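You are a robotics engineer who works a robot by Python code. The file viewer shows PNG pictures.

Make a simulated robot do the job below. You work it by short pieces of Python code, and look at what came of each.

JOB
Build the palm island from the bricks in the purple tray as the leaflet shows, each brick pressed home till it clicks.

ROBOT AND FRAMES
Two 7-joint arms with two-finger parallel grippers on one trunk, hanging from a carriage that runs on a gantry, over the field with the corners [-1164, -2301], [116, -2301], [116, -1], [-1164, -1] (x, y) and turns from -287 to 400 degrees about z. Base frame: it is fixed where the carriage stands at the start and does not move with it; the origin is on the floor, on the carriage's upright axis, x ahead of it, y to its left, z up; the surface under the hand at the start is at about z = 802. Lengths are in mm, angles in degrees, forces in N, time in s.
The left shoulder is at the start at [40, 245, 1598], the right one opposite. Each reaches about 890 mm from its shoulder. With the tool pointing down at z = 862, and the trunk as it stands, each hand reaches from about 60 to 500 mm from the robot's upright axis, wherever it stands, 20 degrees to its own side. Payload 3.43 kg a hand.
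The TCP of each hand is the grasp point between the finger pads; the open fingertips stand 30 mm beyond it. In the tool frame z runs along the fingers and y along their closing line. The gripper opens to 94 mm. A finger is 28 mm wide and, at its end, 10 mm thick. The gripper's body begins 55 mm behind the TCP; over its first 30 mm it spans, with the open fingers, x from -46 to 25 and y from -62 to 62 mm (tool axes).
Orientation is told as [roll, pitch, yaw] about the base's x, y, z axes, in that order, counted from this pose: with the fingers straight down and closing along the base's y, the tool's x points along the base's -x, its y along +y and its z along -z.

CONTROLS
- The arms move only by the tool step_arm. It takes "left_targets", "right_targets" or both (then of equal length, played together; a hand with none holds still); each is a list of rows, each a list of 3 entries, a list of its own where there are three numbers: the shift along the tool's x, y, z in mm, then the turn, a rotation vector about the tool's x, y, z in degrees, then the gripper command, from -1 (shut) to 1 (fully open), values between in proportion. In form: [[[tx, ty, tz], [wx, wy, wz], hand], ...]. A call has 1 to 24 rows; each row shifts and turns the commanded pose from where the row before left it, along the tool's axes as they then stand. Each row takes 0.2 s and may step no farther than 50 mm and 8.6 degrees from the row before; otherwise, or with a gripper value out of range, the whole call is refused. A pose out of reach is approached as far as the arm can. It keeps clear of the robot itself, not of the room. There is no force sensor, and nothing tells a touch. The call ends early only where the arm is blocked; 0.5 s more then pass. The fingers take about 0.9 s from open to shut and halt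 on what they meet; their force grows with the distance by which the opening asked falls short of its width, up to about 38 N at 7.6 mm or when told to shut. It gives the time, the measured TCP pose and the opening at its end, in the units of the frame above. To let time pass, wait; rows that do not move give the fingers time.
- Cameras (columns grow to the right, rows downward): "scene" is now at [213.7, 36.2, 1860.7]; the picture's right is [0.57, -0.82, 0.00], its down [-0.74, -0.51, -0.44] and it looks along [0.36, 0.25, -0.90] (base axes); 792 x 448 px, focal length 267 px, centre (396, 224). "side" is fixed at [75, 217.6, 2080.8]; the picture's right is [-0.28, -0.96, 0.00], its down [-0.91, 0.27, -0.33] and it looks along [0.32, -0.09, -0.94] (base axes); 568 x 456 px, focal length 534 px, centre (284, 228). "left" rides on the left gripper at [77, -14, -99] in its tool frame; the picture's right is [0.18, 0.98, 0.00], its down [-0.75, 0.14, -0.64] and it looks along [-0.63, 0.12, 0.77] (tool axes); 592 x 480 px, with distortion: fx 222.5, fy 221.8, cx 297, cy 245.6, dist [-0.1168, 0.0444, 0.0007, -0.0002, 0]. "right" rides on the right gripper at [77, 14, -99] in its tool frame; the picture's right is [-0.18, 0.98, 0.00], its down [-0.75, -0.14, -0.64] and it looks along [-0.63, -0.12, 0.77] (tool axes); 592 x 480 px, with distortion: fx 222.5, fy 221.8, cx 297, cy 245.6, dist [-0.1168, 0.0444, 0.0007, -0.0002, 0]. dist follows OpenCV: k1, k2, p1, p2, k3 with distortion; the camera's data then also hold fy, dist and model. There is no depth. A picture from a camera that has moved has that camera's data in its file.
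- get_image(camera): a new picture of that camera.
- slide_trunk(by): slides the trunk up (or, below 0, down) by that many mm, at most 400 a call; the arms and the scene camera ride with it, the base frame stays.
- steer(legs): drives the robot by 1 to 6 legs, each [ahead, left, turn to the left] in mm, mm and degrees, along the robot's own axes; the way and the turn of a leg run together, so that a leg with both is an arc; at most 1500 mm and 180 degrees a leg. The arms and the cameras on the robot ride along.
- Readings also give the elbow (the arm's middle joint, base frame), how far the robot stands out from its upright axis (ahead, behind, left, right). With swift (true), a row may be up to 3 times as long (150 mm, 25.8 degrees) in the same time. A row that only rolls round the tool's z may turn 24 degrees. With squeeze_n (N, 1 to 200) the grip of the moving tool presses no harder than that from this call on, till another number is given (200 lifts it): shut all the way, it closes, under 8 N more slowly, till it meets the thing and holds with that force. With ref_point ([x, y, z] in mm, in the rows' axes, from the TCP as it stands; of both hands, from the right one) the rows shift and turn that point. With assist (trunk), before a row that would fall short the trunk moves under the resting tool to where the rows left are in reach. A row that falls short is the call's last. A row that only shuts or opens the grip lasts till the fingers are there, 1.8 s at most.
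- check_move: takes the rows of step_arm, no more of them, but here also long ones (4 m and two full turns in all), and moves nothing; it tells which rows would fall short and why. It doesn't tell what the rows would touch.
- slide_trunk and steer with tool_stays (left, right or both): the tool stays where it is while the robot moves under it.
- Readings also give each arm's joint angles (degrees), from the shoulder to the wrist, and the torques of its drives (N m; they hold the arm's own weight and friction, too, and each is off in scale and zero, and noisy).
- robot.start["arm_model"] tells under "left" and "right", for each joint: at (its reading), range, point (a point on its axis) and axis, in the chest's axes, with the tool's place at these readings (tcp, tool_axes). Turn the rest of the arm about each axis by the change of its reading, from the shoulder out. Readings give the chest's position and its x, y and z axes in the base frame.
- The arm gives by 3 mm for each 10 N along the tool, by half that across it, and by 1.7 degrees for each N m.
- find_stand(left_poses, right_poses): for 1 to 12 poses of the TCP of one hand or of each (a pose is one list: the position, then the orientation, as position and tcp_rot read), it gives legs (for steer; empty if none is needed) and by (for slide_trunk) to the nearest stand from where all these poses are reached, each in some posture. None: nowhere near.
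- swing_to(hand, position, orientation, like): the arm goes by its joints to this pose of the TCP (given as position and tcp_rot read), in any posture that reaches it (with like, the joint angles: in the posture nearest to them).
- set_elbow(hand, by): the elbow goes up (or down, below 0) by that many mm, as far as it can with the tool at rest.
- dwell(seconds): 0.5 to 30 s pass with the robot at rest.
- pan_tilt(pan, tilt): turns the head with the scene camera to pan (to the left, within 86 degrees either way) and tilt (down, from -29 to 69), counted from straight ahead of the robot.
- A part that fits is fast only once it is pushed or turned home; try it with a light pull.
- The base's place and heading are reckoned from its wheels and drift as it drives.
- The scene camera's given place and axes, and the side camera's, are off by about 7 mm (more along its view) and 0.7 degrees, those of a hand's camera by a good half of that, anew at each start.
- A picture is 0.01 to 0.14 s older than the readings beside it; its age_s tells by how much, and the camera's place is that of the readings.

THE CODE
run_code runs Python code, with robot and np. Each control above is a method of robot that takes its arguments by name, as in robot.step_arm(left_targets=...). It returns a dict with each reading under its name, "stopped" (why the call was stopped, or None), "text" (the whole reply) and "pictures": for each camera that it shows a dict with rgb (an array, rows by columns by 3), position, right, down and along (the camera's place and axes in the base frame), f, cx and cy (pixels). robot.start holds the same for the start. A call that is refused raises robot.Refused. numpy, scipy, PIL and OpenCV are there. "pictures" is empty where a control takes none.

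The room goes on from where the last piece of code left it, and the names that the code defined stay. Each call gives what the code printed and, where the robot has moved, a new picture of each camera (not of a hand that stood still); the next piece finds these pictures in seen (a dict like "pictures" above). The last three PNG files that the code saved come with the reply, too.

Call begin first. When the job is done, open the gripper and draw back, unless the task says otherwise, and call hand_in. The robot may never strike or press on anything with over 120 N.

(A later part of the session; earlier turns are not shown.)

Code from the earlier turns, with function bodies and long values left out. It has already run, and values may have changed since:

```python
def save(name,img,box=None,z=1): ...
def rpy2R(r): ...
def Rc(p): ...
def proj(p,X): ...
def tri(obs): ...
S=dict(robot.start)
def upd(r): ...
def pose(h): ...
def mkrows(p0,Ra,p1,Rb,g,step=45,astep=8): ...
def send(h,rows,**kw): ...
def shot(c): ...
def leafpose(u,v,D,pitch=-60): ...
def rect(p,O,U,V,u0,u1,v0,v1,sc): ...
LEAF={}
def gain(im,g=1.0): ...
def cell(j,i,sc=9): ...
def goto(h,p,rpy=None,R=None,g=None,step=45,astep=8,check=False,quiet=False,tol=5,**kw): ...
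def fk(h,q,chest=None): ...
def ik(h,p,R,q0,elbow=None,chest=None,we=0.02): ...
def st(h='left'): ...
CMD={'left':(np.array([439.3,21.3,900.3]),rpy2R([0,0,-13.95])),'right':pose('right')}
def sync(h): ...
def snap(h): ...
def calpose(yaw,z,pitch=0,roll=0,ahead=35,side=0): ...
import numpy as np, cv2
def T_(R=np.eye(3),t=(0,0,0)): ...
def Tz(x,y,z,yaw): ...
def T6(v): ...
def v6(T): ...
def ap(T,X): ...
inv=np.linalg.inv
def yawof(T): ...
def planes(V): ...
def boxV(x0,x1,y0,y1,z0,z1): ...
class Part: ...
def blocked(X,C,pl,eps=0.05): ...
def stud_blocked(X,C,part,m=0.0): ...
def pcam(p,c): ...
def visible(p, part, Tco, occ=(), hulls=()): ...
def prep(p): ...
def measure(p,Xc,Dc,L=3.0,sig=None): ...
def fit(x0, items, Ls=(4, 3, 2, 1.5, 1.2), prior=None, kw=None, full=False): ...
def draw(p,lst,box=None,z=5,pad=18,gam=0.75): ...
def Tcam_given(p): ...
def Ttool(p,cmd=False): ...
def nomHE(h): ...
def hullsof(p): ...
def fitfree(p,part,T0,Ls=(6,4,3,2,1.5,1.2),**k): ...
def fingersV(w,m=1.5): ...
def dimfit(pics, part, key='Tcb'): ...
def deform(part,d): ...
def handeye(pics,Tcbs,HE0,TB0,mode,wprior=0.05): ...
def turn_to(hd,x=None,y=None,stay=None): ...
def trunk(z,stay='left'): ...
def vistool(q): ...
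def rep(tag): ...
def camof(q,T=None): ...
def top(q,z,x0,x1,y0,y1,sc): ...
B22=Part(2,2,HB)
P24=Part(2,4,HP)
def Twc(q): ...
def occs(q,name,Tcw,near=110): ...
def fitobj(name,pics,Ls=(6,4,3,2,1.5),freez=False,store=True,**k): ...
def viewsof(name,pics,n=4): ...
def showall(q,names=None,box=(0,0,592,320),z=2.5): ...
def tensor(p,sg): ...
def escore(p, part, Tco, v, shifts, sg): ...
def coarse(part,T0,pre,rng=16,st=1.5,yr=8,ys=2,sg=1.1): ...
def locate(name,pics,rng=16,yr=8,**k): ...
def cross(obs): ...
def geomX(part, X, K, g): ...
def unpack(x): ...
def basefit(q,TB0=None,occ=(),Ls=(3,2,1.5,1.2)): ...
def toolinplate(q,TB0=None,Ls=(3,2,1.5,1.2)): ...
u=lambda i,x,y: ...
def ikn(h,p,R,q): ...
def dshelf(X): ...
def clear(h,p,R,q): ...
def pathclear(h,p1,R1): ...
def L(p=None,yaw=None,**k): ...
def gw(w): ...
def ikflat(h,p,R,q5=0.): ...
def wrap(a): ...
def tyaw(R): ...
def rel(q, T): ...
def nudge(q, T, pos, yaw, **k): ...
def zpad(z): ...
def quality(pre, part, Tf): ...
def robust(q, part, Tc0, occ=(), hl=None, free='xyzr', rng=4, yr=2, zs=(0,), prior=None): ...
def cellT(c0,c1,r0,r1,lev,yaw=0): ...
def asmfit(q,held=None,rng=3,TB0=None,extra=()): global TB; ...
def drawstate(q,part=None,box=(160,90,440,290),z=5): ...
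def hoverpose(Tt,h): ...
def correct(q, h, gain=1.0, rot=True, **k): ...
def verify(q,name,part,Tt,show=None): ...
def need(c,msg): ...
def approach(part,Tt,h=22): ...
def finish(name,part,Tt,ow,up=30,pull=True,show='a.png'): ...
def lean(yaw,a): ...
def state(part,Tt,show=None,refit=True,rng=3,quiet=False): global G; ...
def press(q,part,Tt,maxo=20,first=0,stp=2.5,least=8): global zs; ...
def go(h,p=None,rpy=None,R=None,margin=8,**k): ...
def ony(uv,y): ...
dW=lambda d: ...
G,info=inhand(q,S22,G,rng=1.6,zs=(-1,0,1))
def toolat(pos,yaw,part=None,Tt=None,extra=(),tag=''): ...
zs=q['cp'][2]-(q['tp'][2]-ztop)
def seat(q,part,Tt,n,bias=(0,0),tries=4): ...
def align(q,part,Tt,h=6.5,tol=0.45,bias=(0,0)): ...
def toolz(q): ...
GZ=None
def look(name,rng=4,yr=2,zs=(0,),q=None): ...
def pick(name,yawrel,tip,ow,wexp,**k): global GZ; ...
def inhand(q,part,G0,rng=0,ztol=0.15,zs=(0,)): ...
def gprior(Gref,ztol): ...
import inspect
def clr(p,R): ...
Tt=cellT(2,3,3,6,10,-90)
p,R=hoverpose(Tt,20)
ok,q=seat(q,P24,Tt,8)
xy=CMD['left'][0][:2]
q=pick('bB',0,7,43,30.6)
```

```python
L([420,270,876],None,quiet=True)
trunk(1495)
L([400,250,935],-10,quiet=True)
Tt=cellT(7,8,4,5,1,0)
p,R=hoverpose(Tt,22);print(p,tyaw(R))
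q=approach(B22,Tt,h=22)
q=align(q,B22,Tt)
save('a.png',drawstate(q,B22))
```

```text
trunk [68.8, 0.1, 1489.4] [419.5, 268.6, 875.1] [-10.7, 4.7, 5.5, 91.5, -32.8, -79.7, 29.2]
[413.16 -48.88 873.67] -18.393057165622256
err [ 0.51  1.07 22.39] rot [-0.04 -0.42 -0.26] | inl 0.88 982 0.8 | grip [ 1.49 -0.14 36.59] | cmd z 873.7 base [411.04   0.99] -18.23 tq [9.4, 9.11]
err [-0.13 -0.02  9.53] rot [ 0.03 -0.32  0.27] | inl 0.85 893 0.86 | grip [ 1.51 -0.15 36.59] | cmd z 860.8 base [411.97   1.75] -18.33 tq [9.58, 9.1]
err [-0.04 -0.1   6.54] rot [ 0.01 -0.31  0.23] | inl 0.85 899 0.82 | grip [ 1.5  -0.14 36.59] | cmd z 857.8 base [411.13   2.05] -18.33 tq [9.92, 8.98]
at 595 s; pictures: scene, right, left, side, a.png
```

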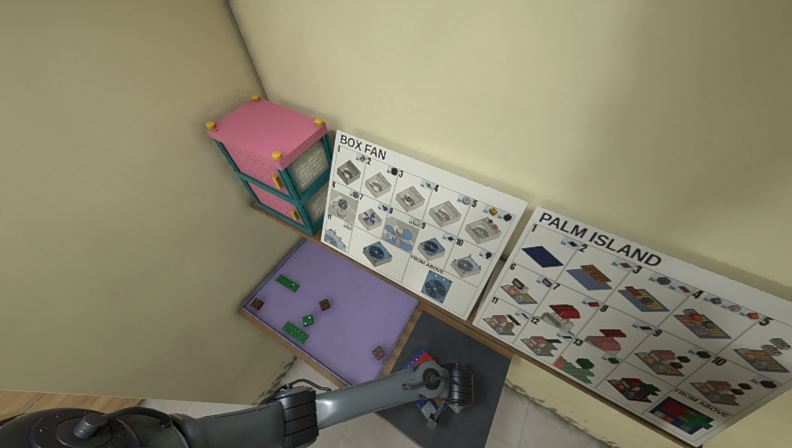

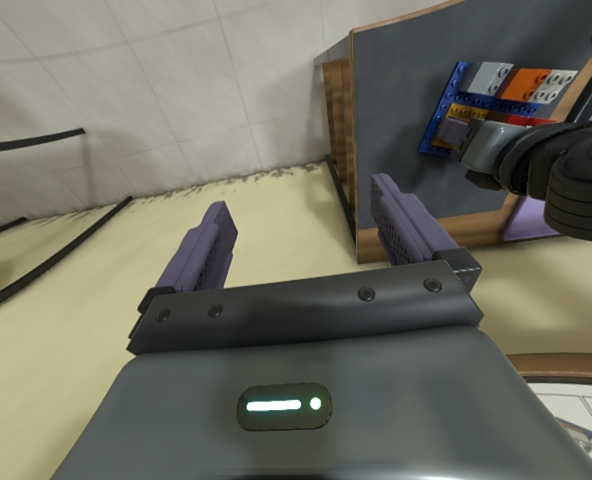

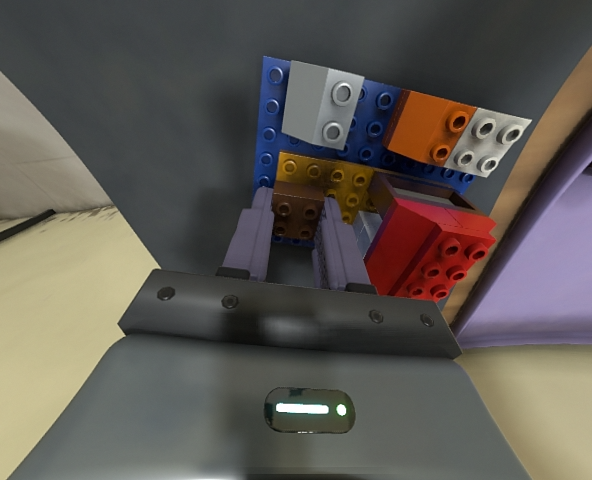

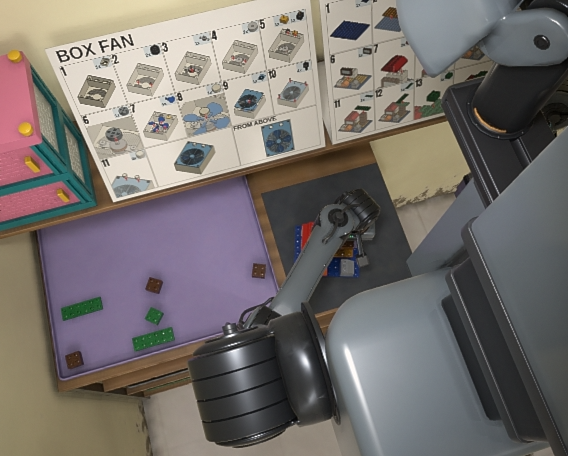

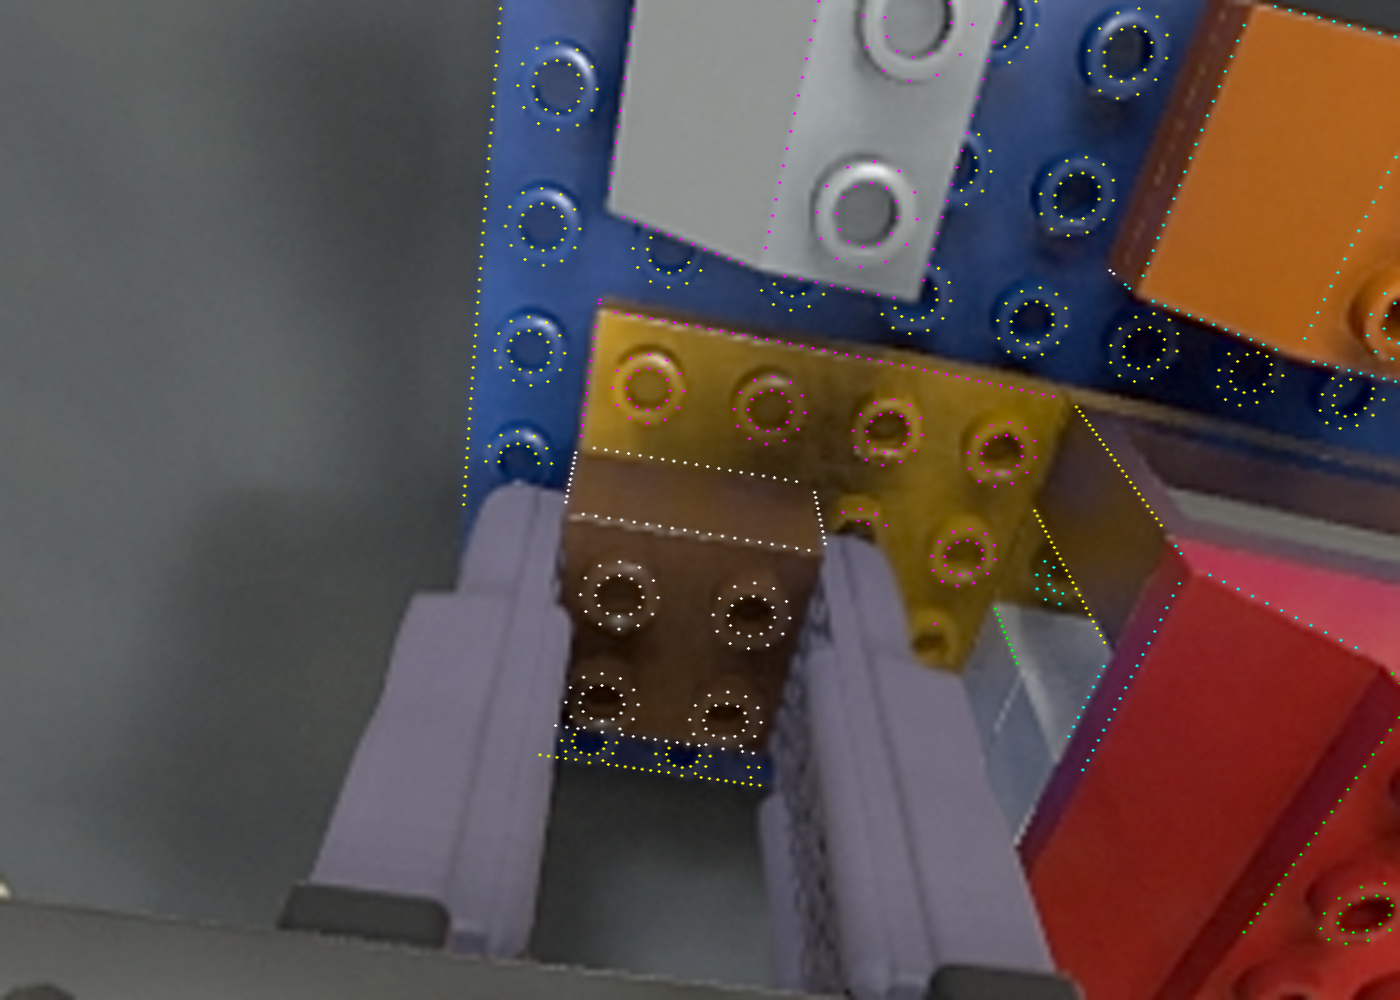

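```python
import os,glob
print(os.getcwd(),[(f,os.path.getsize(f)) for f in sorted(glob.glob('*.png'))])
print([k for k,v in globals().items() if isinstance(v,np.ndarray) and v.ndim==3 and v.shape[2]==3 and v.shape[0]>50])
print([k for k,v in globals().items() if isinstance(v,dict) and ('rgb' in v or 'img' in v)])
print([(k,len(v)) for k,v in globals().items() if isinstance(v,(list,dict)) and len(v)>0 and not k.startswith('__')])
```

```text
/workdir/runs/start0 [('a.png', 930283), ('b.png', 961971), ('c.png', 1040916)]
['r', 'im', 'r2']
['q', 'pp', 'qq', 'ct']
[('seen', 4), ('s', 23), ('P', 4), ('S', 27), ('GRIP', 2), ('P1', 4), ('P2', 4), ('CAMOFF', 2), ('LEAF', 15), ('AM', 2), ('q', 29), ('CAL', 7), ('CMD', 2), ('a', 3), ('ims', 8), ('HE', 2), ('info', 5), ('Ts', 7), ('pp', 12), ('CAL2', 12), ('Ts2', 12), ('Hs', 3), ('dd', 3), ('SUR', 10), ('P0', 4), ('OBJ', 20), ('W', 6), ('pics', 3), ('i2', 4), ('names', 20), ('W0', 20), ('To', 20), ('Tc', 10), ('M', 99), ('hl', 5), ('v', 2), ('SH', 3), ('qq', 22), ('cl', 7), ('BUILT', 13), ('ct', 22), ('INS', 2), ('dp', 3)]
at 595 s; pictures: none, as the robot has not moved
```

```python
def und(p,f=420,sz=(900,760)):
    K=np.array([[p['f'],0,p['cx']],[0,p['fy'],p['cy']],[0,0,1.]]);K2=np.array([[f,0,sz[0]/2],[0,f,sz[1]*0.75],[0,0,1.]])
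    m1,m2=cv2.initUndistortRectifyMap(K,np.array(p['dist']),None,K2,sz,cv2.CV_32FC1);return cv2.remap(p['rgb'],m1,m2,cv2.INTER_CUBIC)
save('a.png',np.vstack([np.hstack([LEAF[k]['rgb'][:300] for k in [(1,3),(1,4)]]),np.hstack([LEAF[k]['rgb'][:300] for k in [(2,0),(2,1)]]),np.hstack([LEAF[k]['rgb'][:300] for k in [(2,2),(2,4)]])]),z=1.5)
```

```text
at 595 s; pictures: a.png
```

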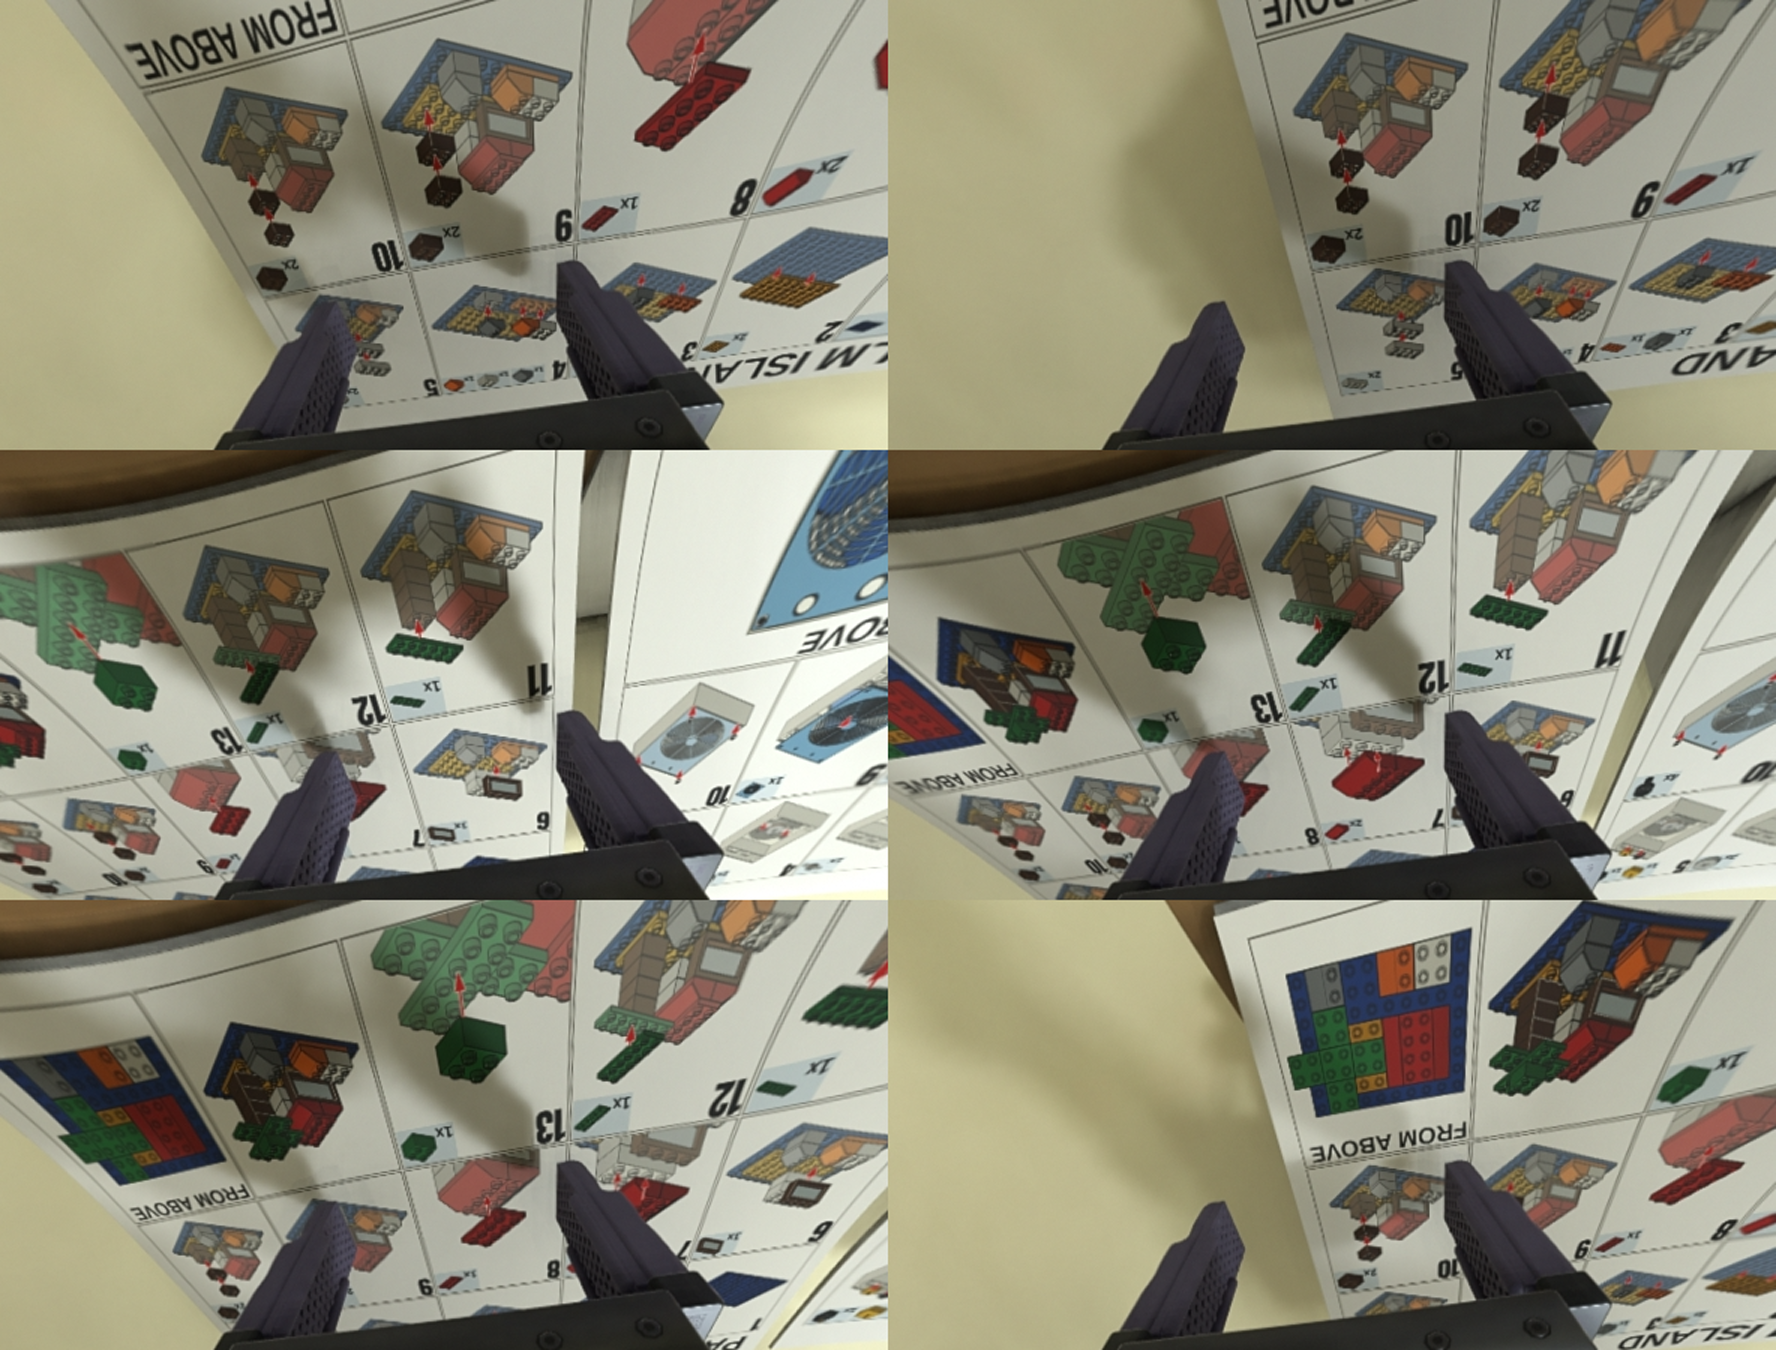

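```python
q=state(B22,Tt,rng=1.5)
ok,q=seat(q,B22,Tt,4)
print(ok)
if ok: finish('bB',B22,Tt,41,up=30,pull=False,show='b.png')
```

```text
err [-0.05 -0.1   6.54] rot [-0.   -0.32  0.25] | inl 0.85 905 0.84 | grip [ 1.52 -0.15 36.59] | cmd z 857.8 base [411.13   2.05] -18.33 tq [9.92, 8.98]
err [-0.6  -0.05  3.76] rot [ 0.01 -0.19  0.15] | inl 0.83 904 0.86 | grip [ 1.52 -0.15 36.59] | cmd z 853.2 base [409.61   1.75] -18.20 tq [9.97, 8.27]
  0.0 err [-0.58 -0.09  3.11] rot [0.1  0.03 0.15] | inl 0.85 877 0.87 | grip [ 1.54 -0.17 36.58] | cmd z 851.2 base [412.83   2.21] -18.25 tq [9.31, 7.3]
 -2.5 err [-0.61 -0.06  0.59] rot [-0.   -0.06  0.15] | inl 0.85 859 0.87 | grip [ 1.55 -0.18 36.58] | cmd z 848.7 base [411.79   1.2 ] -18.25 tq [9.27, 7.03]
 -7.0 err [-0.6  -0.08  0.57] rot [ 0.03 -0.04  0.14] | inl 0.84 888 0.87 | grip [ 1.54 -0.16 36.59] | cmd z 844.2 base [411.72   1.18] -18.15 tq [7.79, 4.27]
eased err [-0.61 -0.06  0.59] rot [-0.04 -0.15  0.15] | inl 0.84 863 0.87 | grip [ 1.55 -0.18 36.59] | cmd z 851.3 base [411.7    1.17] -18.06 tq [10.44, 8.68]
CLICK
True
verify bB err [-0.7  -0.06  0.48] [0.11 0.33 0.15] inl 0.89 0.88 0.6
at 601 s; pictures: scene, left, side, b.png
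```

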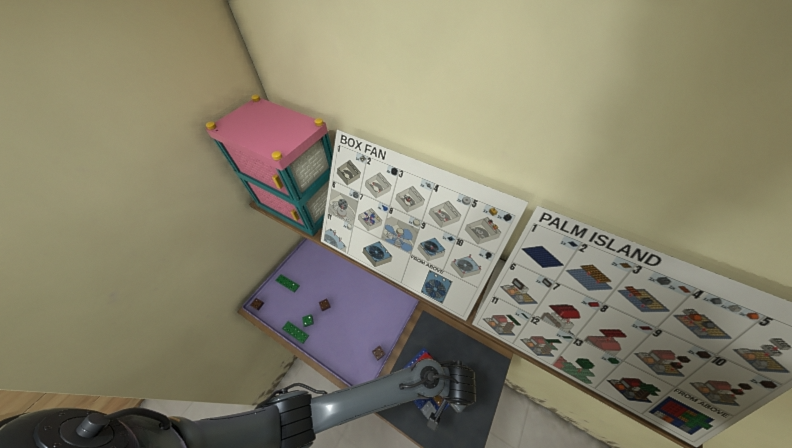

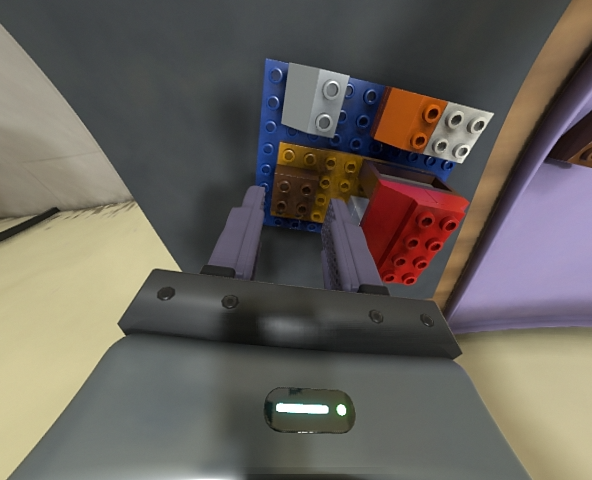

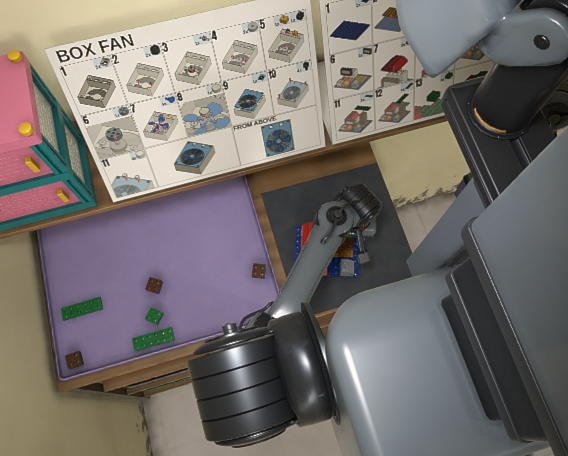

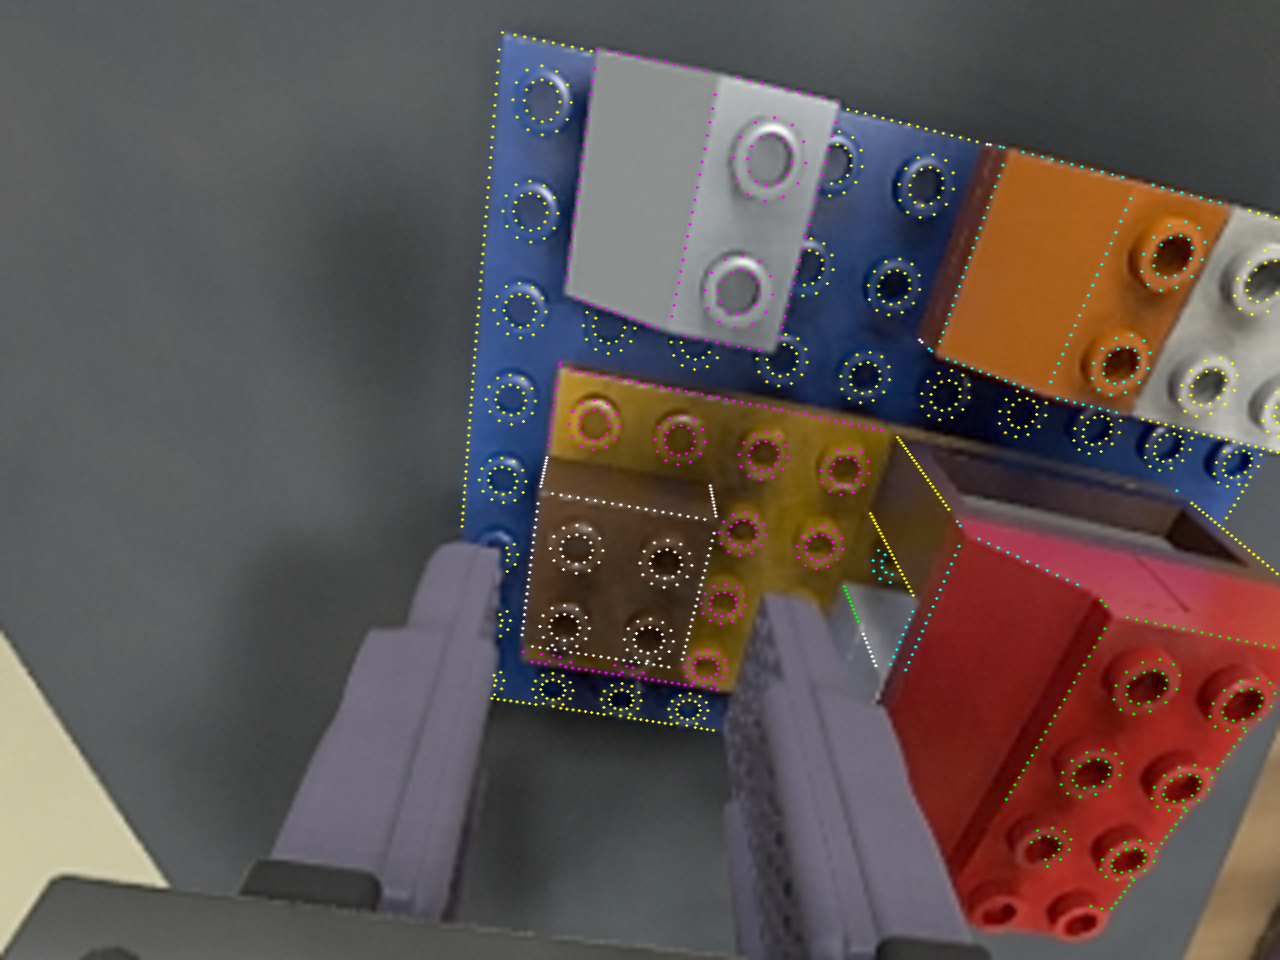

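```python
L(np.r_[CMD['left'][0][:2],935],None,quiet=True)
L([400,250,935],-25,quiet=True)
L([425,415,878],-31.2,g=gw(43),quiet=True)
q=pick('bC',0,7,43,30.6)
print(inv(G)[:3,3], S['left_joint angles'])
```

```text
bC tool in part [ 1.36 -1.96 62.62] 0.25 inl 0.9 qual 0.7 131 dz -0.1 w 43.3
bC tool in part [ 0.13  0.64 57.04] -0.39 inl 0.88 qual 0.67 126 dz -0.1 w 43.3
bC tool in part [-0.56  0.05 37.15] 0.01 inl 0.91 qual 0.7 126 dz -0.1 w 43.3
bC tool in part [-0.5  -0.2  37.12] -0.28 inl 0.91 qual 0.66 84 dz -0.1 w 30.4
  held: tool in part [-0.57 -0.22 37.18] [-0.05 -0.07 -0.33] inl 0.89 qual 0.62 w 30.4
[-0.57 -0.22 37.18] [-1.0, 13.9, 23.1, 75.2, -52.5, -73.5, -3.4]
at 609 s; pictures: scene, left, side, a.png
```

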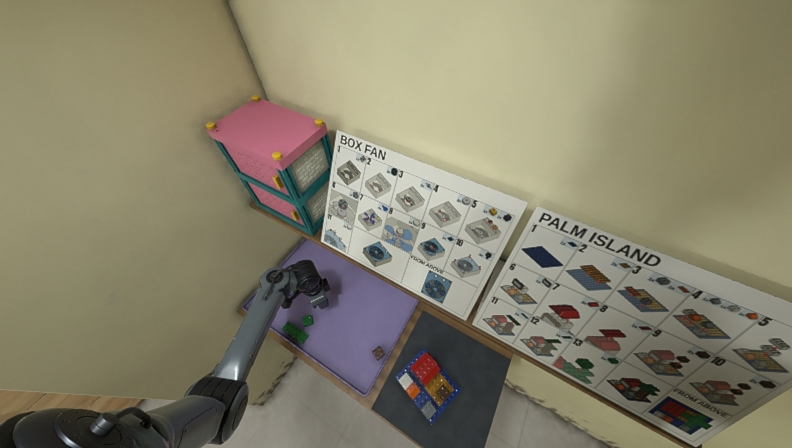

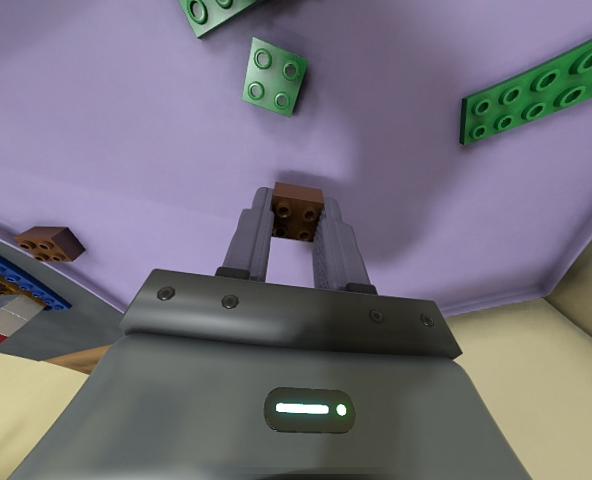

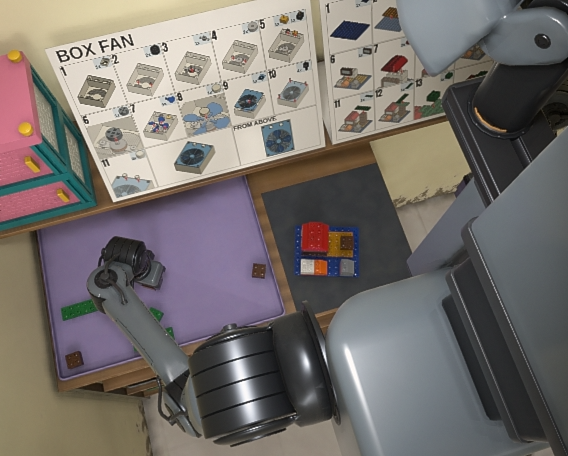

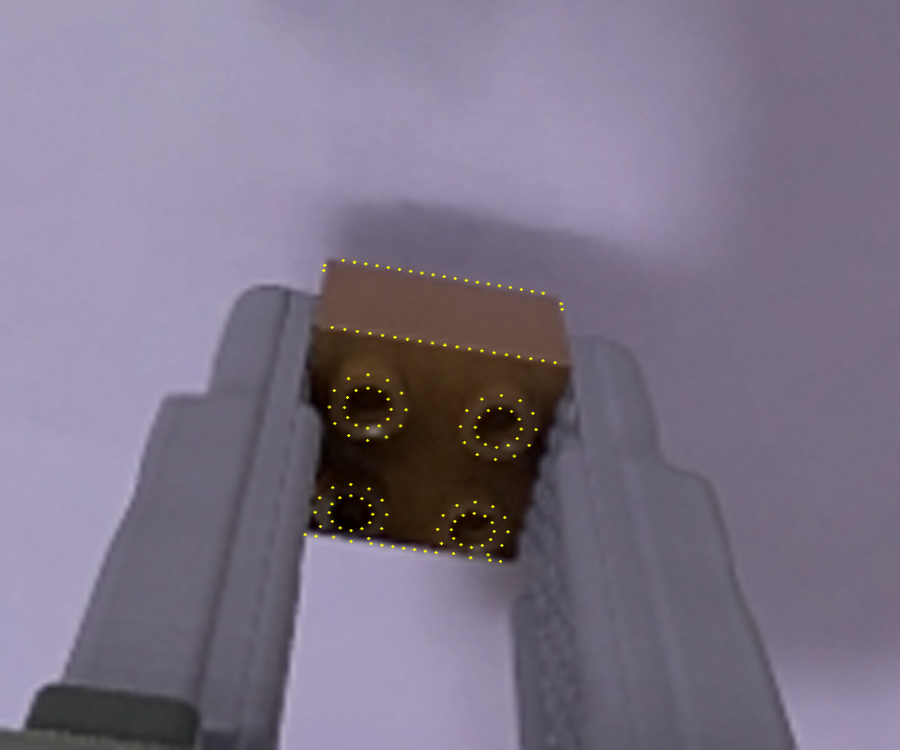

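```python
L([415,390,900],None,quiet=True)
L([400,250,935],-18,quiet=True)
Tt=cellT(7,8,4,5,4,0)
q=approach(B22,Tt,h=22)
q=align(q,B22,Tt,bias=(-0.2,0))
ok,q=seat(q,B22,Tt,4,bias=(-0.2,0))
print(ok)
save('a.png',drawstate(q,B22))
```

```text
err [ 0.44  0.83 21.35] rot [-0.13  0.07  0.07] | inl 0.91 1055 0.86 | grip [-1.79 -0.39 38.81] | cmd z 893.5 base [412.39   0.78] -17.97 tq [10.23, 8.8]
err [-0.06  0.56  8.58] rot [-0.09  0.09  0.08] | inl 0.89 1147 0.85 | grip [-1.97 -0.41 39.12] | cmd z 881.6 base [410.98   1.87] -17.97 tq [10.14, 9.02]
err [-0.43 -0.12  6.62] rot [-0.07  0.07  0.07] | inl 0.88 985 0.83 | grip [-2.   -0.4  39.18] | cmd z 879.5 base [411.66   2.72] -17.96 tq [9.52, 9.19]
err [ 0.28 -0.15  1.39] rot [-0.12 -0.07  0.06] | inl 0.86 1137 0.83 | grip [-2.29 -0.43 39.68] | cmd z 874.9 base [411.64   0.79] -17.97 tq [9.83, 8.72]
  0.0 err [ 0.42 -0.22  1.39] rot [-0.09 -0.14  0.06] | inl 0.87 1111 0.84 | grip [-2.3  -0.43 39.7 ] | cmd z 872.9 base [411.6    0.68] -17.97 tq [8.93, 7.65]
 -2.5 err [ 0.65 -0.3   1.42] rot [-0.05 -0.26  0.03] | inl 0.88 964 0.84 | grip [-2.3  -0.43 39.69] | cmd z 870.4 base [411.66   0.81] -17.94 tq [8.29, 6.26]
 -5.0 err [ 0.68 -0.27  1.35] rot [-0.1  -0.35  0.02] | inl 0.87 1133 0.83 | grip [-2.26 -0.46 39.63] | cmd z 867.9 base [411.58   0.63] -18.02 tq [6.78, 3.97]
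 -7.5 err [ 0.81 -0.36  1.23] rot [ 0.01 -0.35 -0.1 ] | inl 0.88 967 0.83 | grip [-2.3  -0.41 39.68] | cmd z 865.4 base [411.56   0.57] -17.99 tq [5.32, 1.18]
eased err [ 0.77 -0.37  1.27] rot [-0.02 -0.43 -0.01] | inl 0.87 979 0.84 | grip [-2.3  -0.44 39.71] | cmd z 872.9 base [411.69   0.56] -18.08 tq [8.4, 7.11]
NO CLICK
err [-1.32  0.09  5.93] rot [ 0.   -0.16  0.05] | inl 0.87 975 0.81 | grip [-2.17 -0.41 39.48] | cmd z 880.4 base [411.19   1.45] -18.13 tq [10.11, 8.64]
err [-0.22  0.06  7.4 ] rot [ 0.02 -0.12  0.01] | inl 0.88 991 0.82 | grip [-1.99 -0.4  39.17] | cmd z 881.0 base [411.13   0.95] -18.10 tq [9.89, 8.96]
err [ 0.42 -0.05  1.96] rot [-0.01 -0.3  -0.01] | inl 0.88 976 0.84 | grip [-2.23 -0.43 39.58] | cmd z 875.6 base [412.6    1.59] -18.09 tq [9.54, 9.14]
  0.0 err [ 0.61 -0.14  1.31] rot [-0.04 -0.35 -0.01] | inl 0.88 986 0.82 | grip [-2.27 -0.43 39.65] | cmd z 873.6 base [411.5    1.82] -18.09 tq [9.09, 8.12]
 -2.5 err [ 0.73 -0.19  1.32] rot [-0.03 -0.35 -0.06] | inl 0.88 985 0.82 | grip [-2.25 -0.45 39.63] | cmd z 871.1 base [411.43   1.82] -18.04 tq [8.18, 6.24]
 -5.0 err [ 0.76 -0.2   1.27] rot [-0.05 -0.35 -0.07] | inl 0.88 984 0.81 | grip [-2.27 -0.45 39.66] | cmd z 868.6 base [411.49   1.86] -18.03 tq [7.22, 4.66]
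 -7.5 err [ 0.78 -0.22  1.28] rot [-0.03 -0.33 -0.1 ] | inl 0.88 976 0.84 | grip [-2.26 -0.45 39.63] | cmd z 866.1 base [411.56   1.77] -18.00 tq [6.05, 2.29]
eased err [ 0.72 -0.21  1.38] rot [-0.06 -0.4  -0.07] | inl 0.87 988 0.83 | grip [-2.22 -0.44 39.58] | cmd z 873.6 base [411.57   1.84] -18.03 tq [9.16, 7.14]
NO CLICK
err [-1.21 -0.19  8.07] rot [-0.   -0.08 -0.01] | inl 0.87 1055 0.84 | grip [-1.94 -0.42 39.09] | cmd z 881.1 base [411.31   2.43] -18.09 tq [9.88, 8.6]
err [-0.51  0.58  6.09] rot [ 0.03 -0.13 -0.04] | inl 0.88 1036 0.83 | grip [-1.92 -0.42 39.07] | cmd z 879.5 base [411.64   0.42] -18.07 tq [9.73, 9.14]
err [-0.3   0.39  6.61] rot [ 0.02 -0.06 -0.02] | inl 0.88 967 0.84 | grip [-1.94 -0.4  39.07] | cmd z 879.9 base [411.53   0.54] -18.08 tq [9.45, 9.2]
err [-0.49  0.38  6.52] rot [ 0.04 -0.1  -0.02] | inl 0.89 985 0.82 | grip [-1.9  -0.41 39.03] | cmd z 879.8 base [411.58   0.4 ] -18.08 tq [9.85, 8.87]
err [-0.48  0.36  6.55] rot [ 0.04 -0.1  -0.03] | inl 0.88 981 0.8 | grip [-1.89 -0.4  39.01] | cmd z 879.8 base [411.64   0.43] -18.07 tq [9.91, 8.97]
err [ 0.36 -0.42  6.62] rot [ 0.   -0.14 -0.05] | inl 0.88 986 0.87 | grip [-1.94 -0.42 39.08] | cmd z 879.7 base [411.89   0.55] -18.04 tq [9.54, 9.01]
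err [ 0.26 -0.32  6.49] rot [-0.   -0.13 -0.05] | inl 0.88 998 0.84 | grip [-1.94 -0.41 39.09] | cmd z 879.6 base [411.96   0.62] -18.04 tq [9.76, 8.93]
err [ 0.26 -0.3   6.5 ] rot [ 0.01 -0.14 -0.05] | inl 0.89 1026 0.83 | grip [-1.93 -0.39 39.06] | cmd z 879.6 base [411.93   0.58] -18.04 tq [9.9, 8.93]
err [-0.53  0.52  6.38] rot [ 0.04 -0.08 -0.02] | inl 0.88 992 0.84 | grip [-1.9  -0.41 39.01] | cmd z 879.6 base [410.87   1.36] -18.09 tq [10.0, 8.74]
err [-0.43  0.43  6.42] rot [ 0.04 -0.07 -0.03] | inl 0.89 980 0.84 | grip [-1.93 -0.41 39.07] | cmd z 879.7 base [410.91   1.48] -18.07 tq [9.84, 8.98]
err [0.29 0.3  2.24] rot [-0.04 -0.27 -0.01] | inl 0.88 980 0.83 | grip [-2.24 -0.43 39.6 ] | cmd z 875.3 base [411.42   2.22] -18.07 tq [9.31, 9.1]
  0.0 err [0.31 0.32 1.37] rot [-0.04 -0.31 -0.05] | inl 0.85 1120 0.83 | grip [-2.22 -0.43 39.56] | cmd z 873.3 base [410.62   0.02] -18.04 tq [9.15, 8.22]
 -2.5 err [0.41 0.25 1.41] rot [-0.02 -0.33 -0.04] | inl 0.89 1008 0.84 | grip [-2.24 -0.41 39.59] | cmd z 870.8 base [410.56   0.  ] -18.07 tq [7.52, 6.11]
 -5.0 err [0.45 0.26 1.37] rot [-0.03 -0.31 -0.07] | inl 0.88 1056 0.82 | grip [-2.25 -0.42 39.59] | cmd z 868.3 base [410.58   0.04] -18.06 tq [6.82, 4.82]
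 -7.5 err [0.64 0.21 1.18] rot [ 0.03 -0.38 -0.11] | inl 0.88 1019 0.84 | grip [-2.33 -0.41 39.75] | cmd z 865.8 base [410.59  -0.05] -18.01 tq [5.79, 2.76]
eased err [ 0.74 -0.19  1.29] rot [-0.02 -0.42 -0.03] | inl 0.87 975 0.81 | grip [-2.29 -0.44 39.69] | cmd z 873.5 base [410.38   0.87] -17.97 tq [8.94, 7.24]
NO CLICK
err [-0.01  0.02  7.67] rot [-0.01 -0.08 -0.06] | inl 0.88 1135 0.81 | grip [-1.99 -0.4  39.17] | cmd z 881.0 base [410.1    1.48] -18.04 tq [9.23, 9.16]
err [-0.31 -0.01  6.75] rot [ 0.01 -0.1  -0.05] | inl 0.89 1000 0.82 | grip [-2.   -0.41 39.19] | cmd z 879.8 base [411.39   0.  ] -18.05 tq [9.93, 9.01]
err [-1.57  0.19  3.83] rot [ 0.06 -0.26 -0.09] | inl 0.87 969 0.74 | grip [-0.4  -0.27 37.18] | cmd z 875.1 base [412.2    1.72] -18.05 tq [9.63, 8.95]
retry: not on the studs
err [-1.68  0.14  3.84] rot [ 0.03 -0.37 -0.01] | inl 0.88 959 0.89 | grip [-0.21 -0.21 37.17] | cmd z 875.1 base [412.2    1.73] -18.05 tq [9.63, 8.95]
err [-2.35 -0.23  8.12] rot [ 0.08 -0.51 -0.12] | inl 0.88 1121 0.86 | grip [-0.25 -0.23 37.19] | cmd z 880.1 base [410.83   1.17] -18.07 tq [9.9, 8.66]
err [-0.83 -0.38  7.29] rot [ 0.12 -0.67 -0.16] | inl 0.86 1009 0.87 | grip [-0.26 -0.22 37.19] | cmd z 878.5 base [411.85   1.82] -18.02 tq [9.68, 9.18]
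err [-0.86 -0.46  5.54] rot [ 0.04 -0.69 -0.15] | inl 0.87 1046 0.86 | grip [-0.24 -0.24 37.19] | cmd z 877.7 base [410.7    1.14] -18.02 tq [9.96, 9.19]
err [-0.23  0.45  6.57] rot [ 0.09 -0.66 -0.16] | inl 0.87 986 0.85 | grip [-0.25 -0.25 37.19] | cmd z 878.6 base [411.53   1.66] -18.01 tq [9.94, 8.79]
err [-0.17  0.34  6.53] rot [ 0.12 -0.66 -0.14] | inl 0.88 986 0.84 | grip [-0.26 -0.24 37.19] | cmd z 878.6 base [411.49   1.65] -18.03 tq [9.93, 8.97]
False
at 647 s; pictures: scene, left, side, a.png
```

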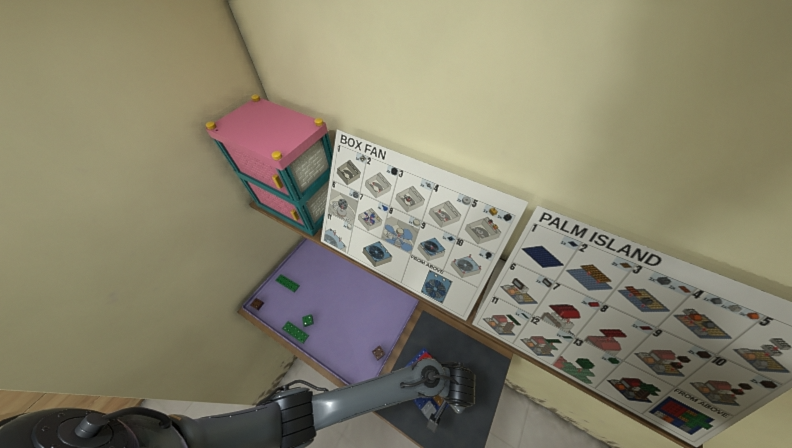

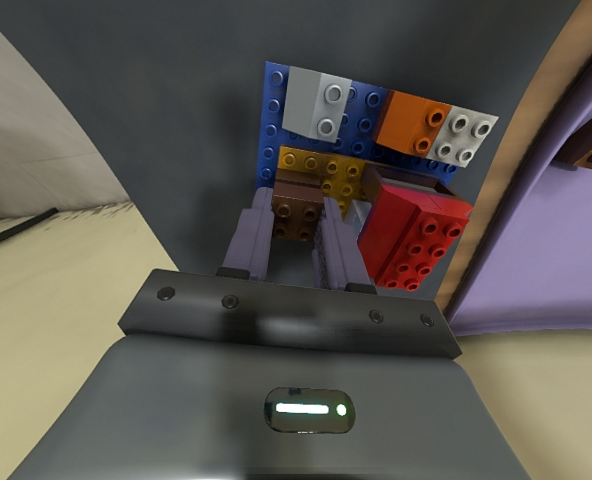

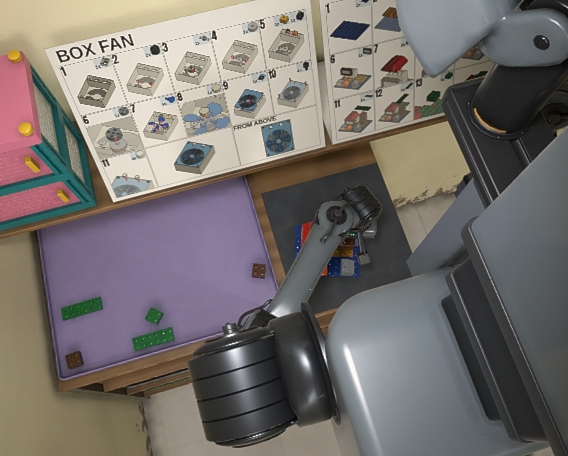

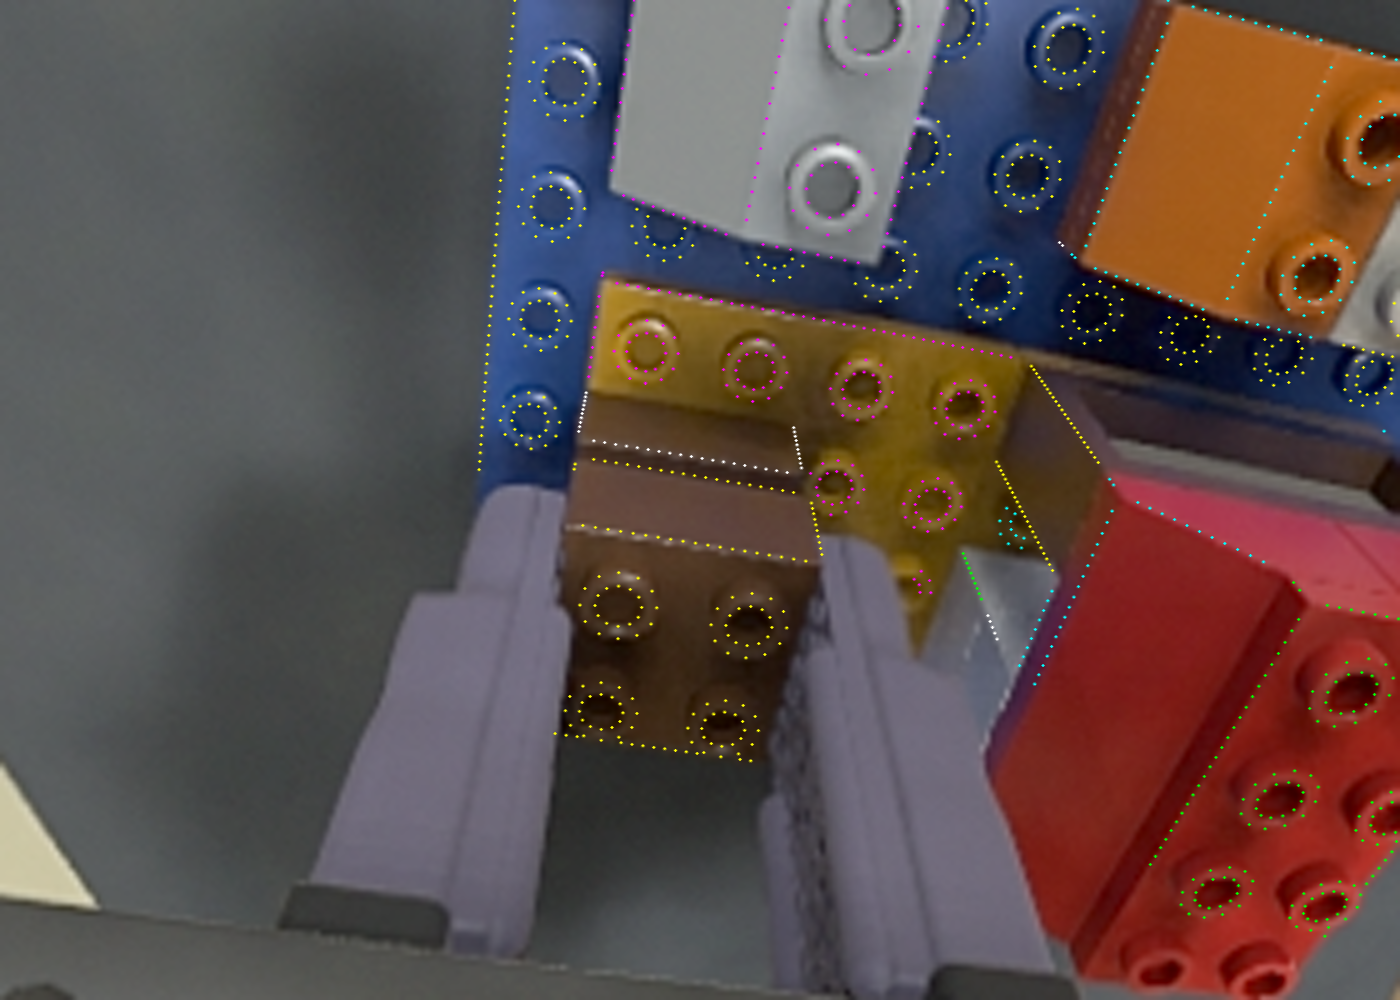

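```python
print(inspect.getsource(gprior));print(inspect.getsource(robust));print(GZ, inv(G)[:3,3], inv(G0)[:3,3] if 'G0' in globals() else None)
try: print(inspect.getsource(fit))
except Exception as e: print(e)
```

```text
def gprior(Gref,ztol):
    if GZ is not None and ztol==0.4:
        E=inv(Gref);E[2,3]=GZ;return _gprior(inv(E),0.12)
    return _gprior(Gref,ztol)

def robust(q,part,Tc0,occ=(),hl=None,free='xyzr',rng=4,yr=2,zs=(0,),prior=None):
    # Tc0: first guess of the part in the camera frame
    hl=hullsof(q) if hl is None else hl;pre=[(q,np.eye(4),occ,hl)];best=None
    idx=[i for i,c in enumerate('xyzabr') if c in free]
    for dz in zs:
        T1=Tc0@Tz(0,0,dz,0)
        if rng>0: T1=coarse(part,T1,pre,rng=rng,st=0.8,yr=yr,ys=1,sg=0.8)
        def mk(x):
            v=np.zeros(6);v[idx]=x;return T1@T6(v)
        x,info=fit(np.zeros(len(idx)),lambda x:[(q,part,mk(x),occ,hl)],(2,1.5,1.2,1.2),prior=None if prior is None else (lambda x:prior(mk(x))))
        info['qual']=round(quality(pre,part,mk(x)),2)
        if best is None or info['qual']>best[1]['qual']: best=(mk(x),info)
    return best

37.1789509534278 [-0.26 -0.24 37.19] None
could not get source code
at 647 s; pictures: none, as the robot has not moved
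```

```python
_state0=state
FREEZE=True
def state(part,Tt,show=None,refit=True,rng=3,quiet=False):
    return _state0(part,Tt,show=show,refit=refit and not FREEZE,rng=rng,quiet=quiet)
q=state(B22,Tt,rng=1.5)
q=align(q,B22,Tt,bias=(-0.1,0),tol=0.4)
ok,q=seat(q,B22,Tt,4,bias=(-0.1,0),tries=1)
print(ok)
save('a.png',drawstate(q,B22))
```

```text
err [-0.17  0.34  6.53] rot [ 0.13 -0.66 -0.14] | inl 0.87 997 None | grip [-0.26 -0.24 37.19] | cmd z 878.6 base [411.49   1.65] -18.03 tq [9.93, 8.97]
err [-0.19  0.37  6.55] rot [ 0.1  -0.67 -0.15] | inl 0.87 1001 None | grip [-0.26 -0.24 37.19] | cmd z 878.5 base [411.49   1.63] -18.02 tq [9.82, 8.95]
err [0.02 0.05 3.  ] rot [ 0.08 -0.59  0.06] | inl 0.84 1052 None | grip [-0.26 -0.24 37.19] | cmd z 874.0 base [411.35   1.29] -18.13 tq [9.45, 8.65]
  0.0 err [0.05 0.06 2.65] rot [ 0.11 -0.53  0.06] | inl 0.86 970 None | grip [-0.26 -0.24 37.19] | cmd z 872.0 base [411.33   1.2 ] -18.13 tq [8.84, 7.41]
 -2.5 err [0.07 0.02 0.41] rot [ 0.15 -0.51  0.05] | inl 0.87 962 None | grip [-0.26 -0.24 37.19] | cmd z 869.5 base [410.25   1.73] -18.21 tq [8.62, 6.9]
 -7.0 err [ 0.08  0.   -0.34] rot [ 0.11 -0.42  0.02] | inl 0.86 962 None | grip [-0.26 -0.24 37.19] | cmd z 865.0 base [411.84   1.24] -18.19 tq [7.53, 4.83]
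eased err [ 0.02  0.02 -0.28] rot [ 0.09 -0.55  0.01] | inl 0.87 948 None | grip [-0.26 -0.24 37.19] | cmd z 871.1 base [411.83   1.3 ] -18.18 tq [10.27, 8.42]
CLICK
True
at 652 s; pictures: scene, left, side, a.png
```

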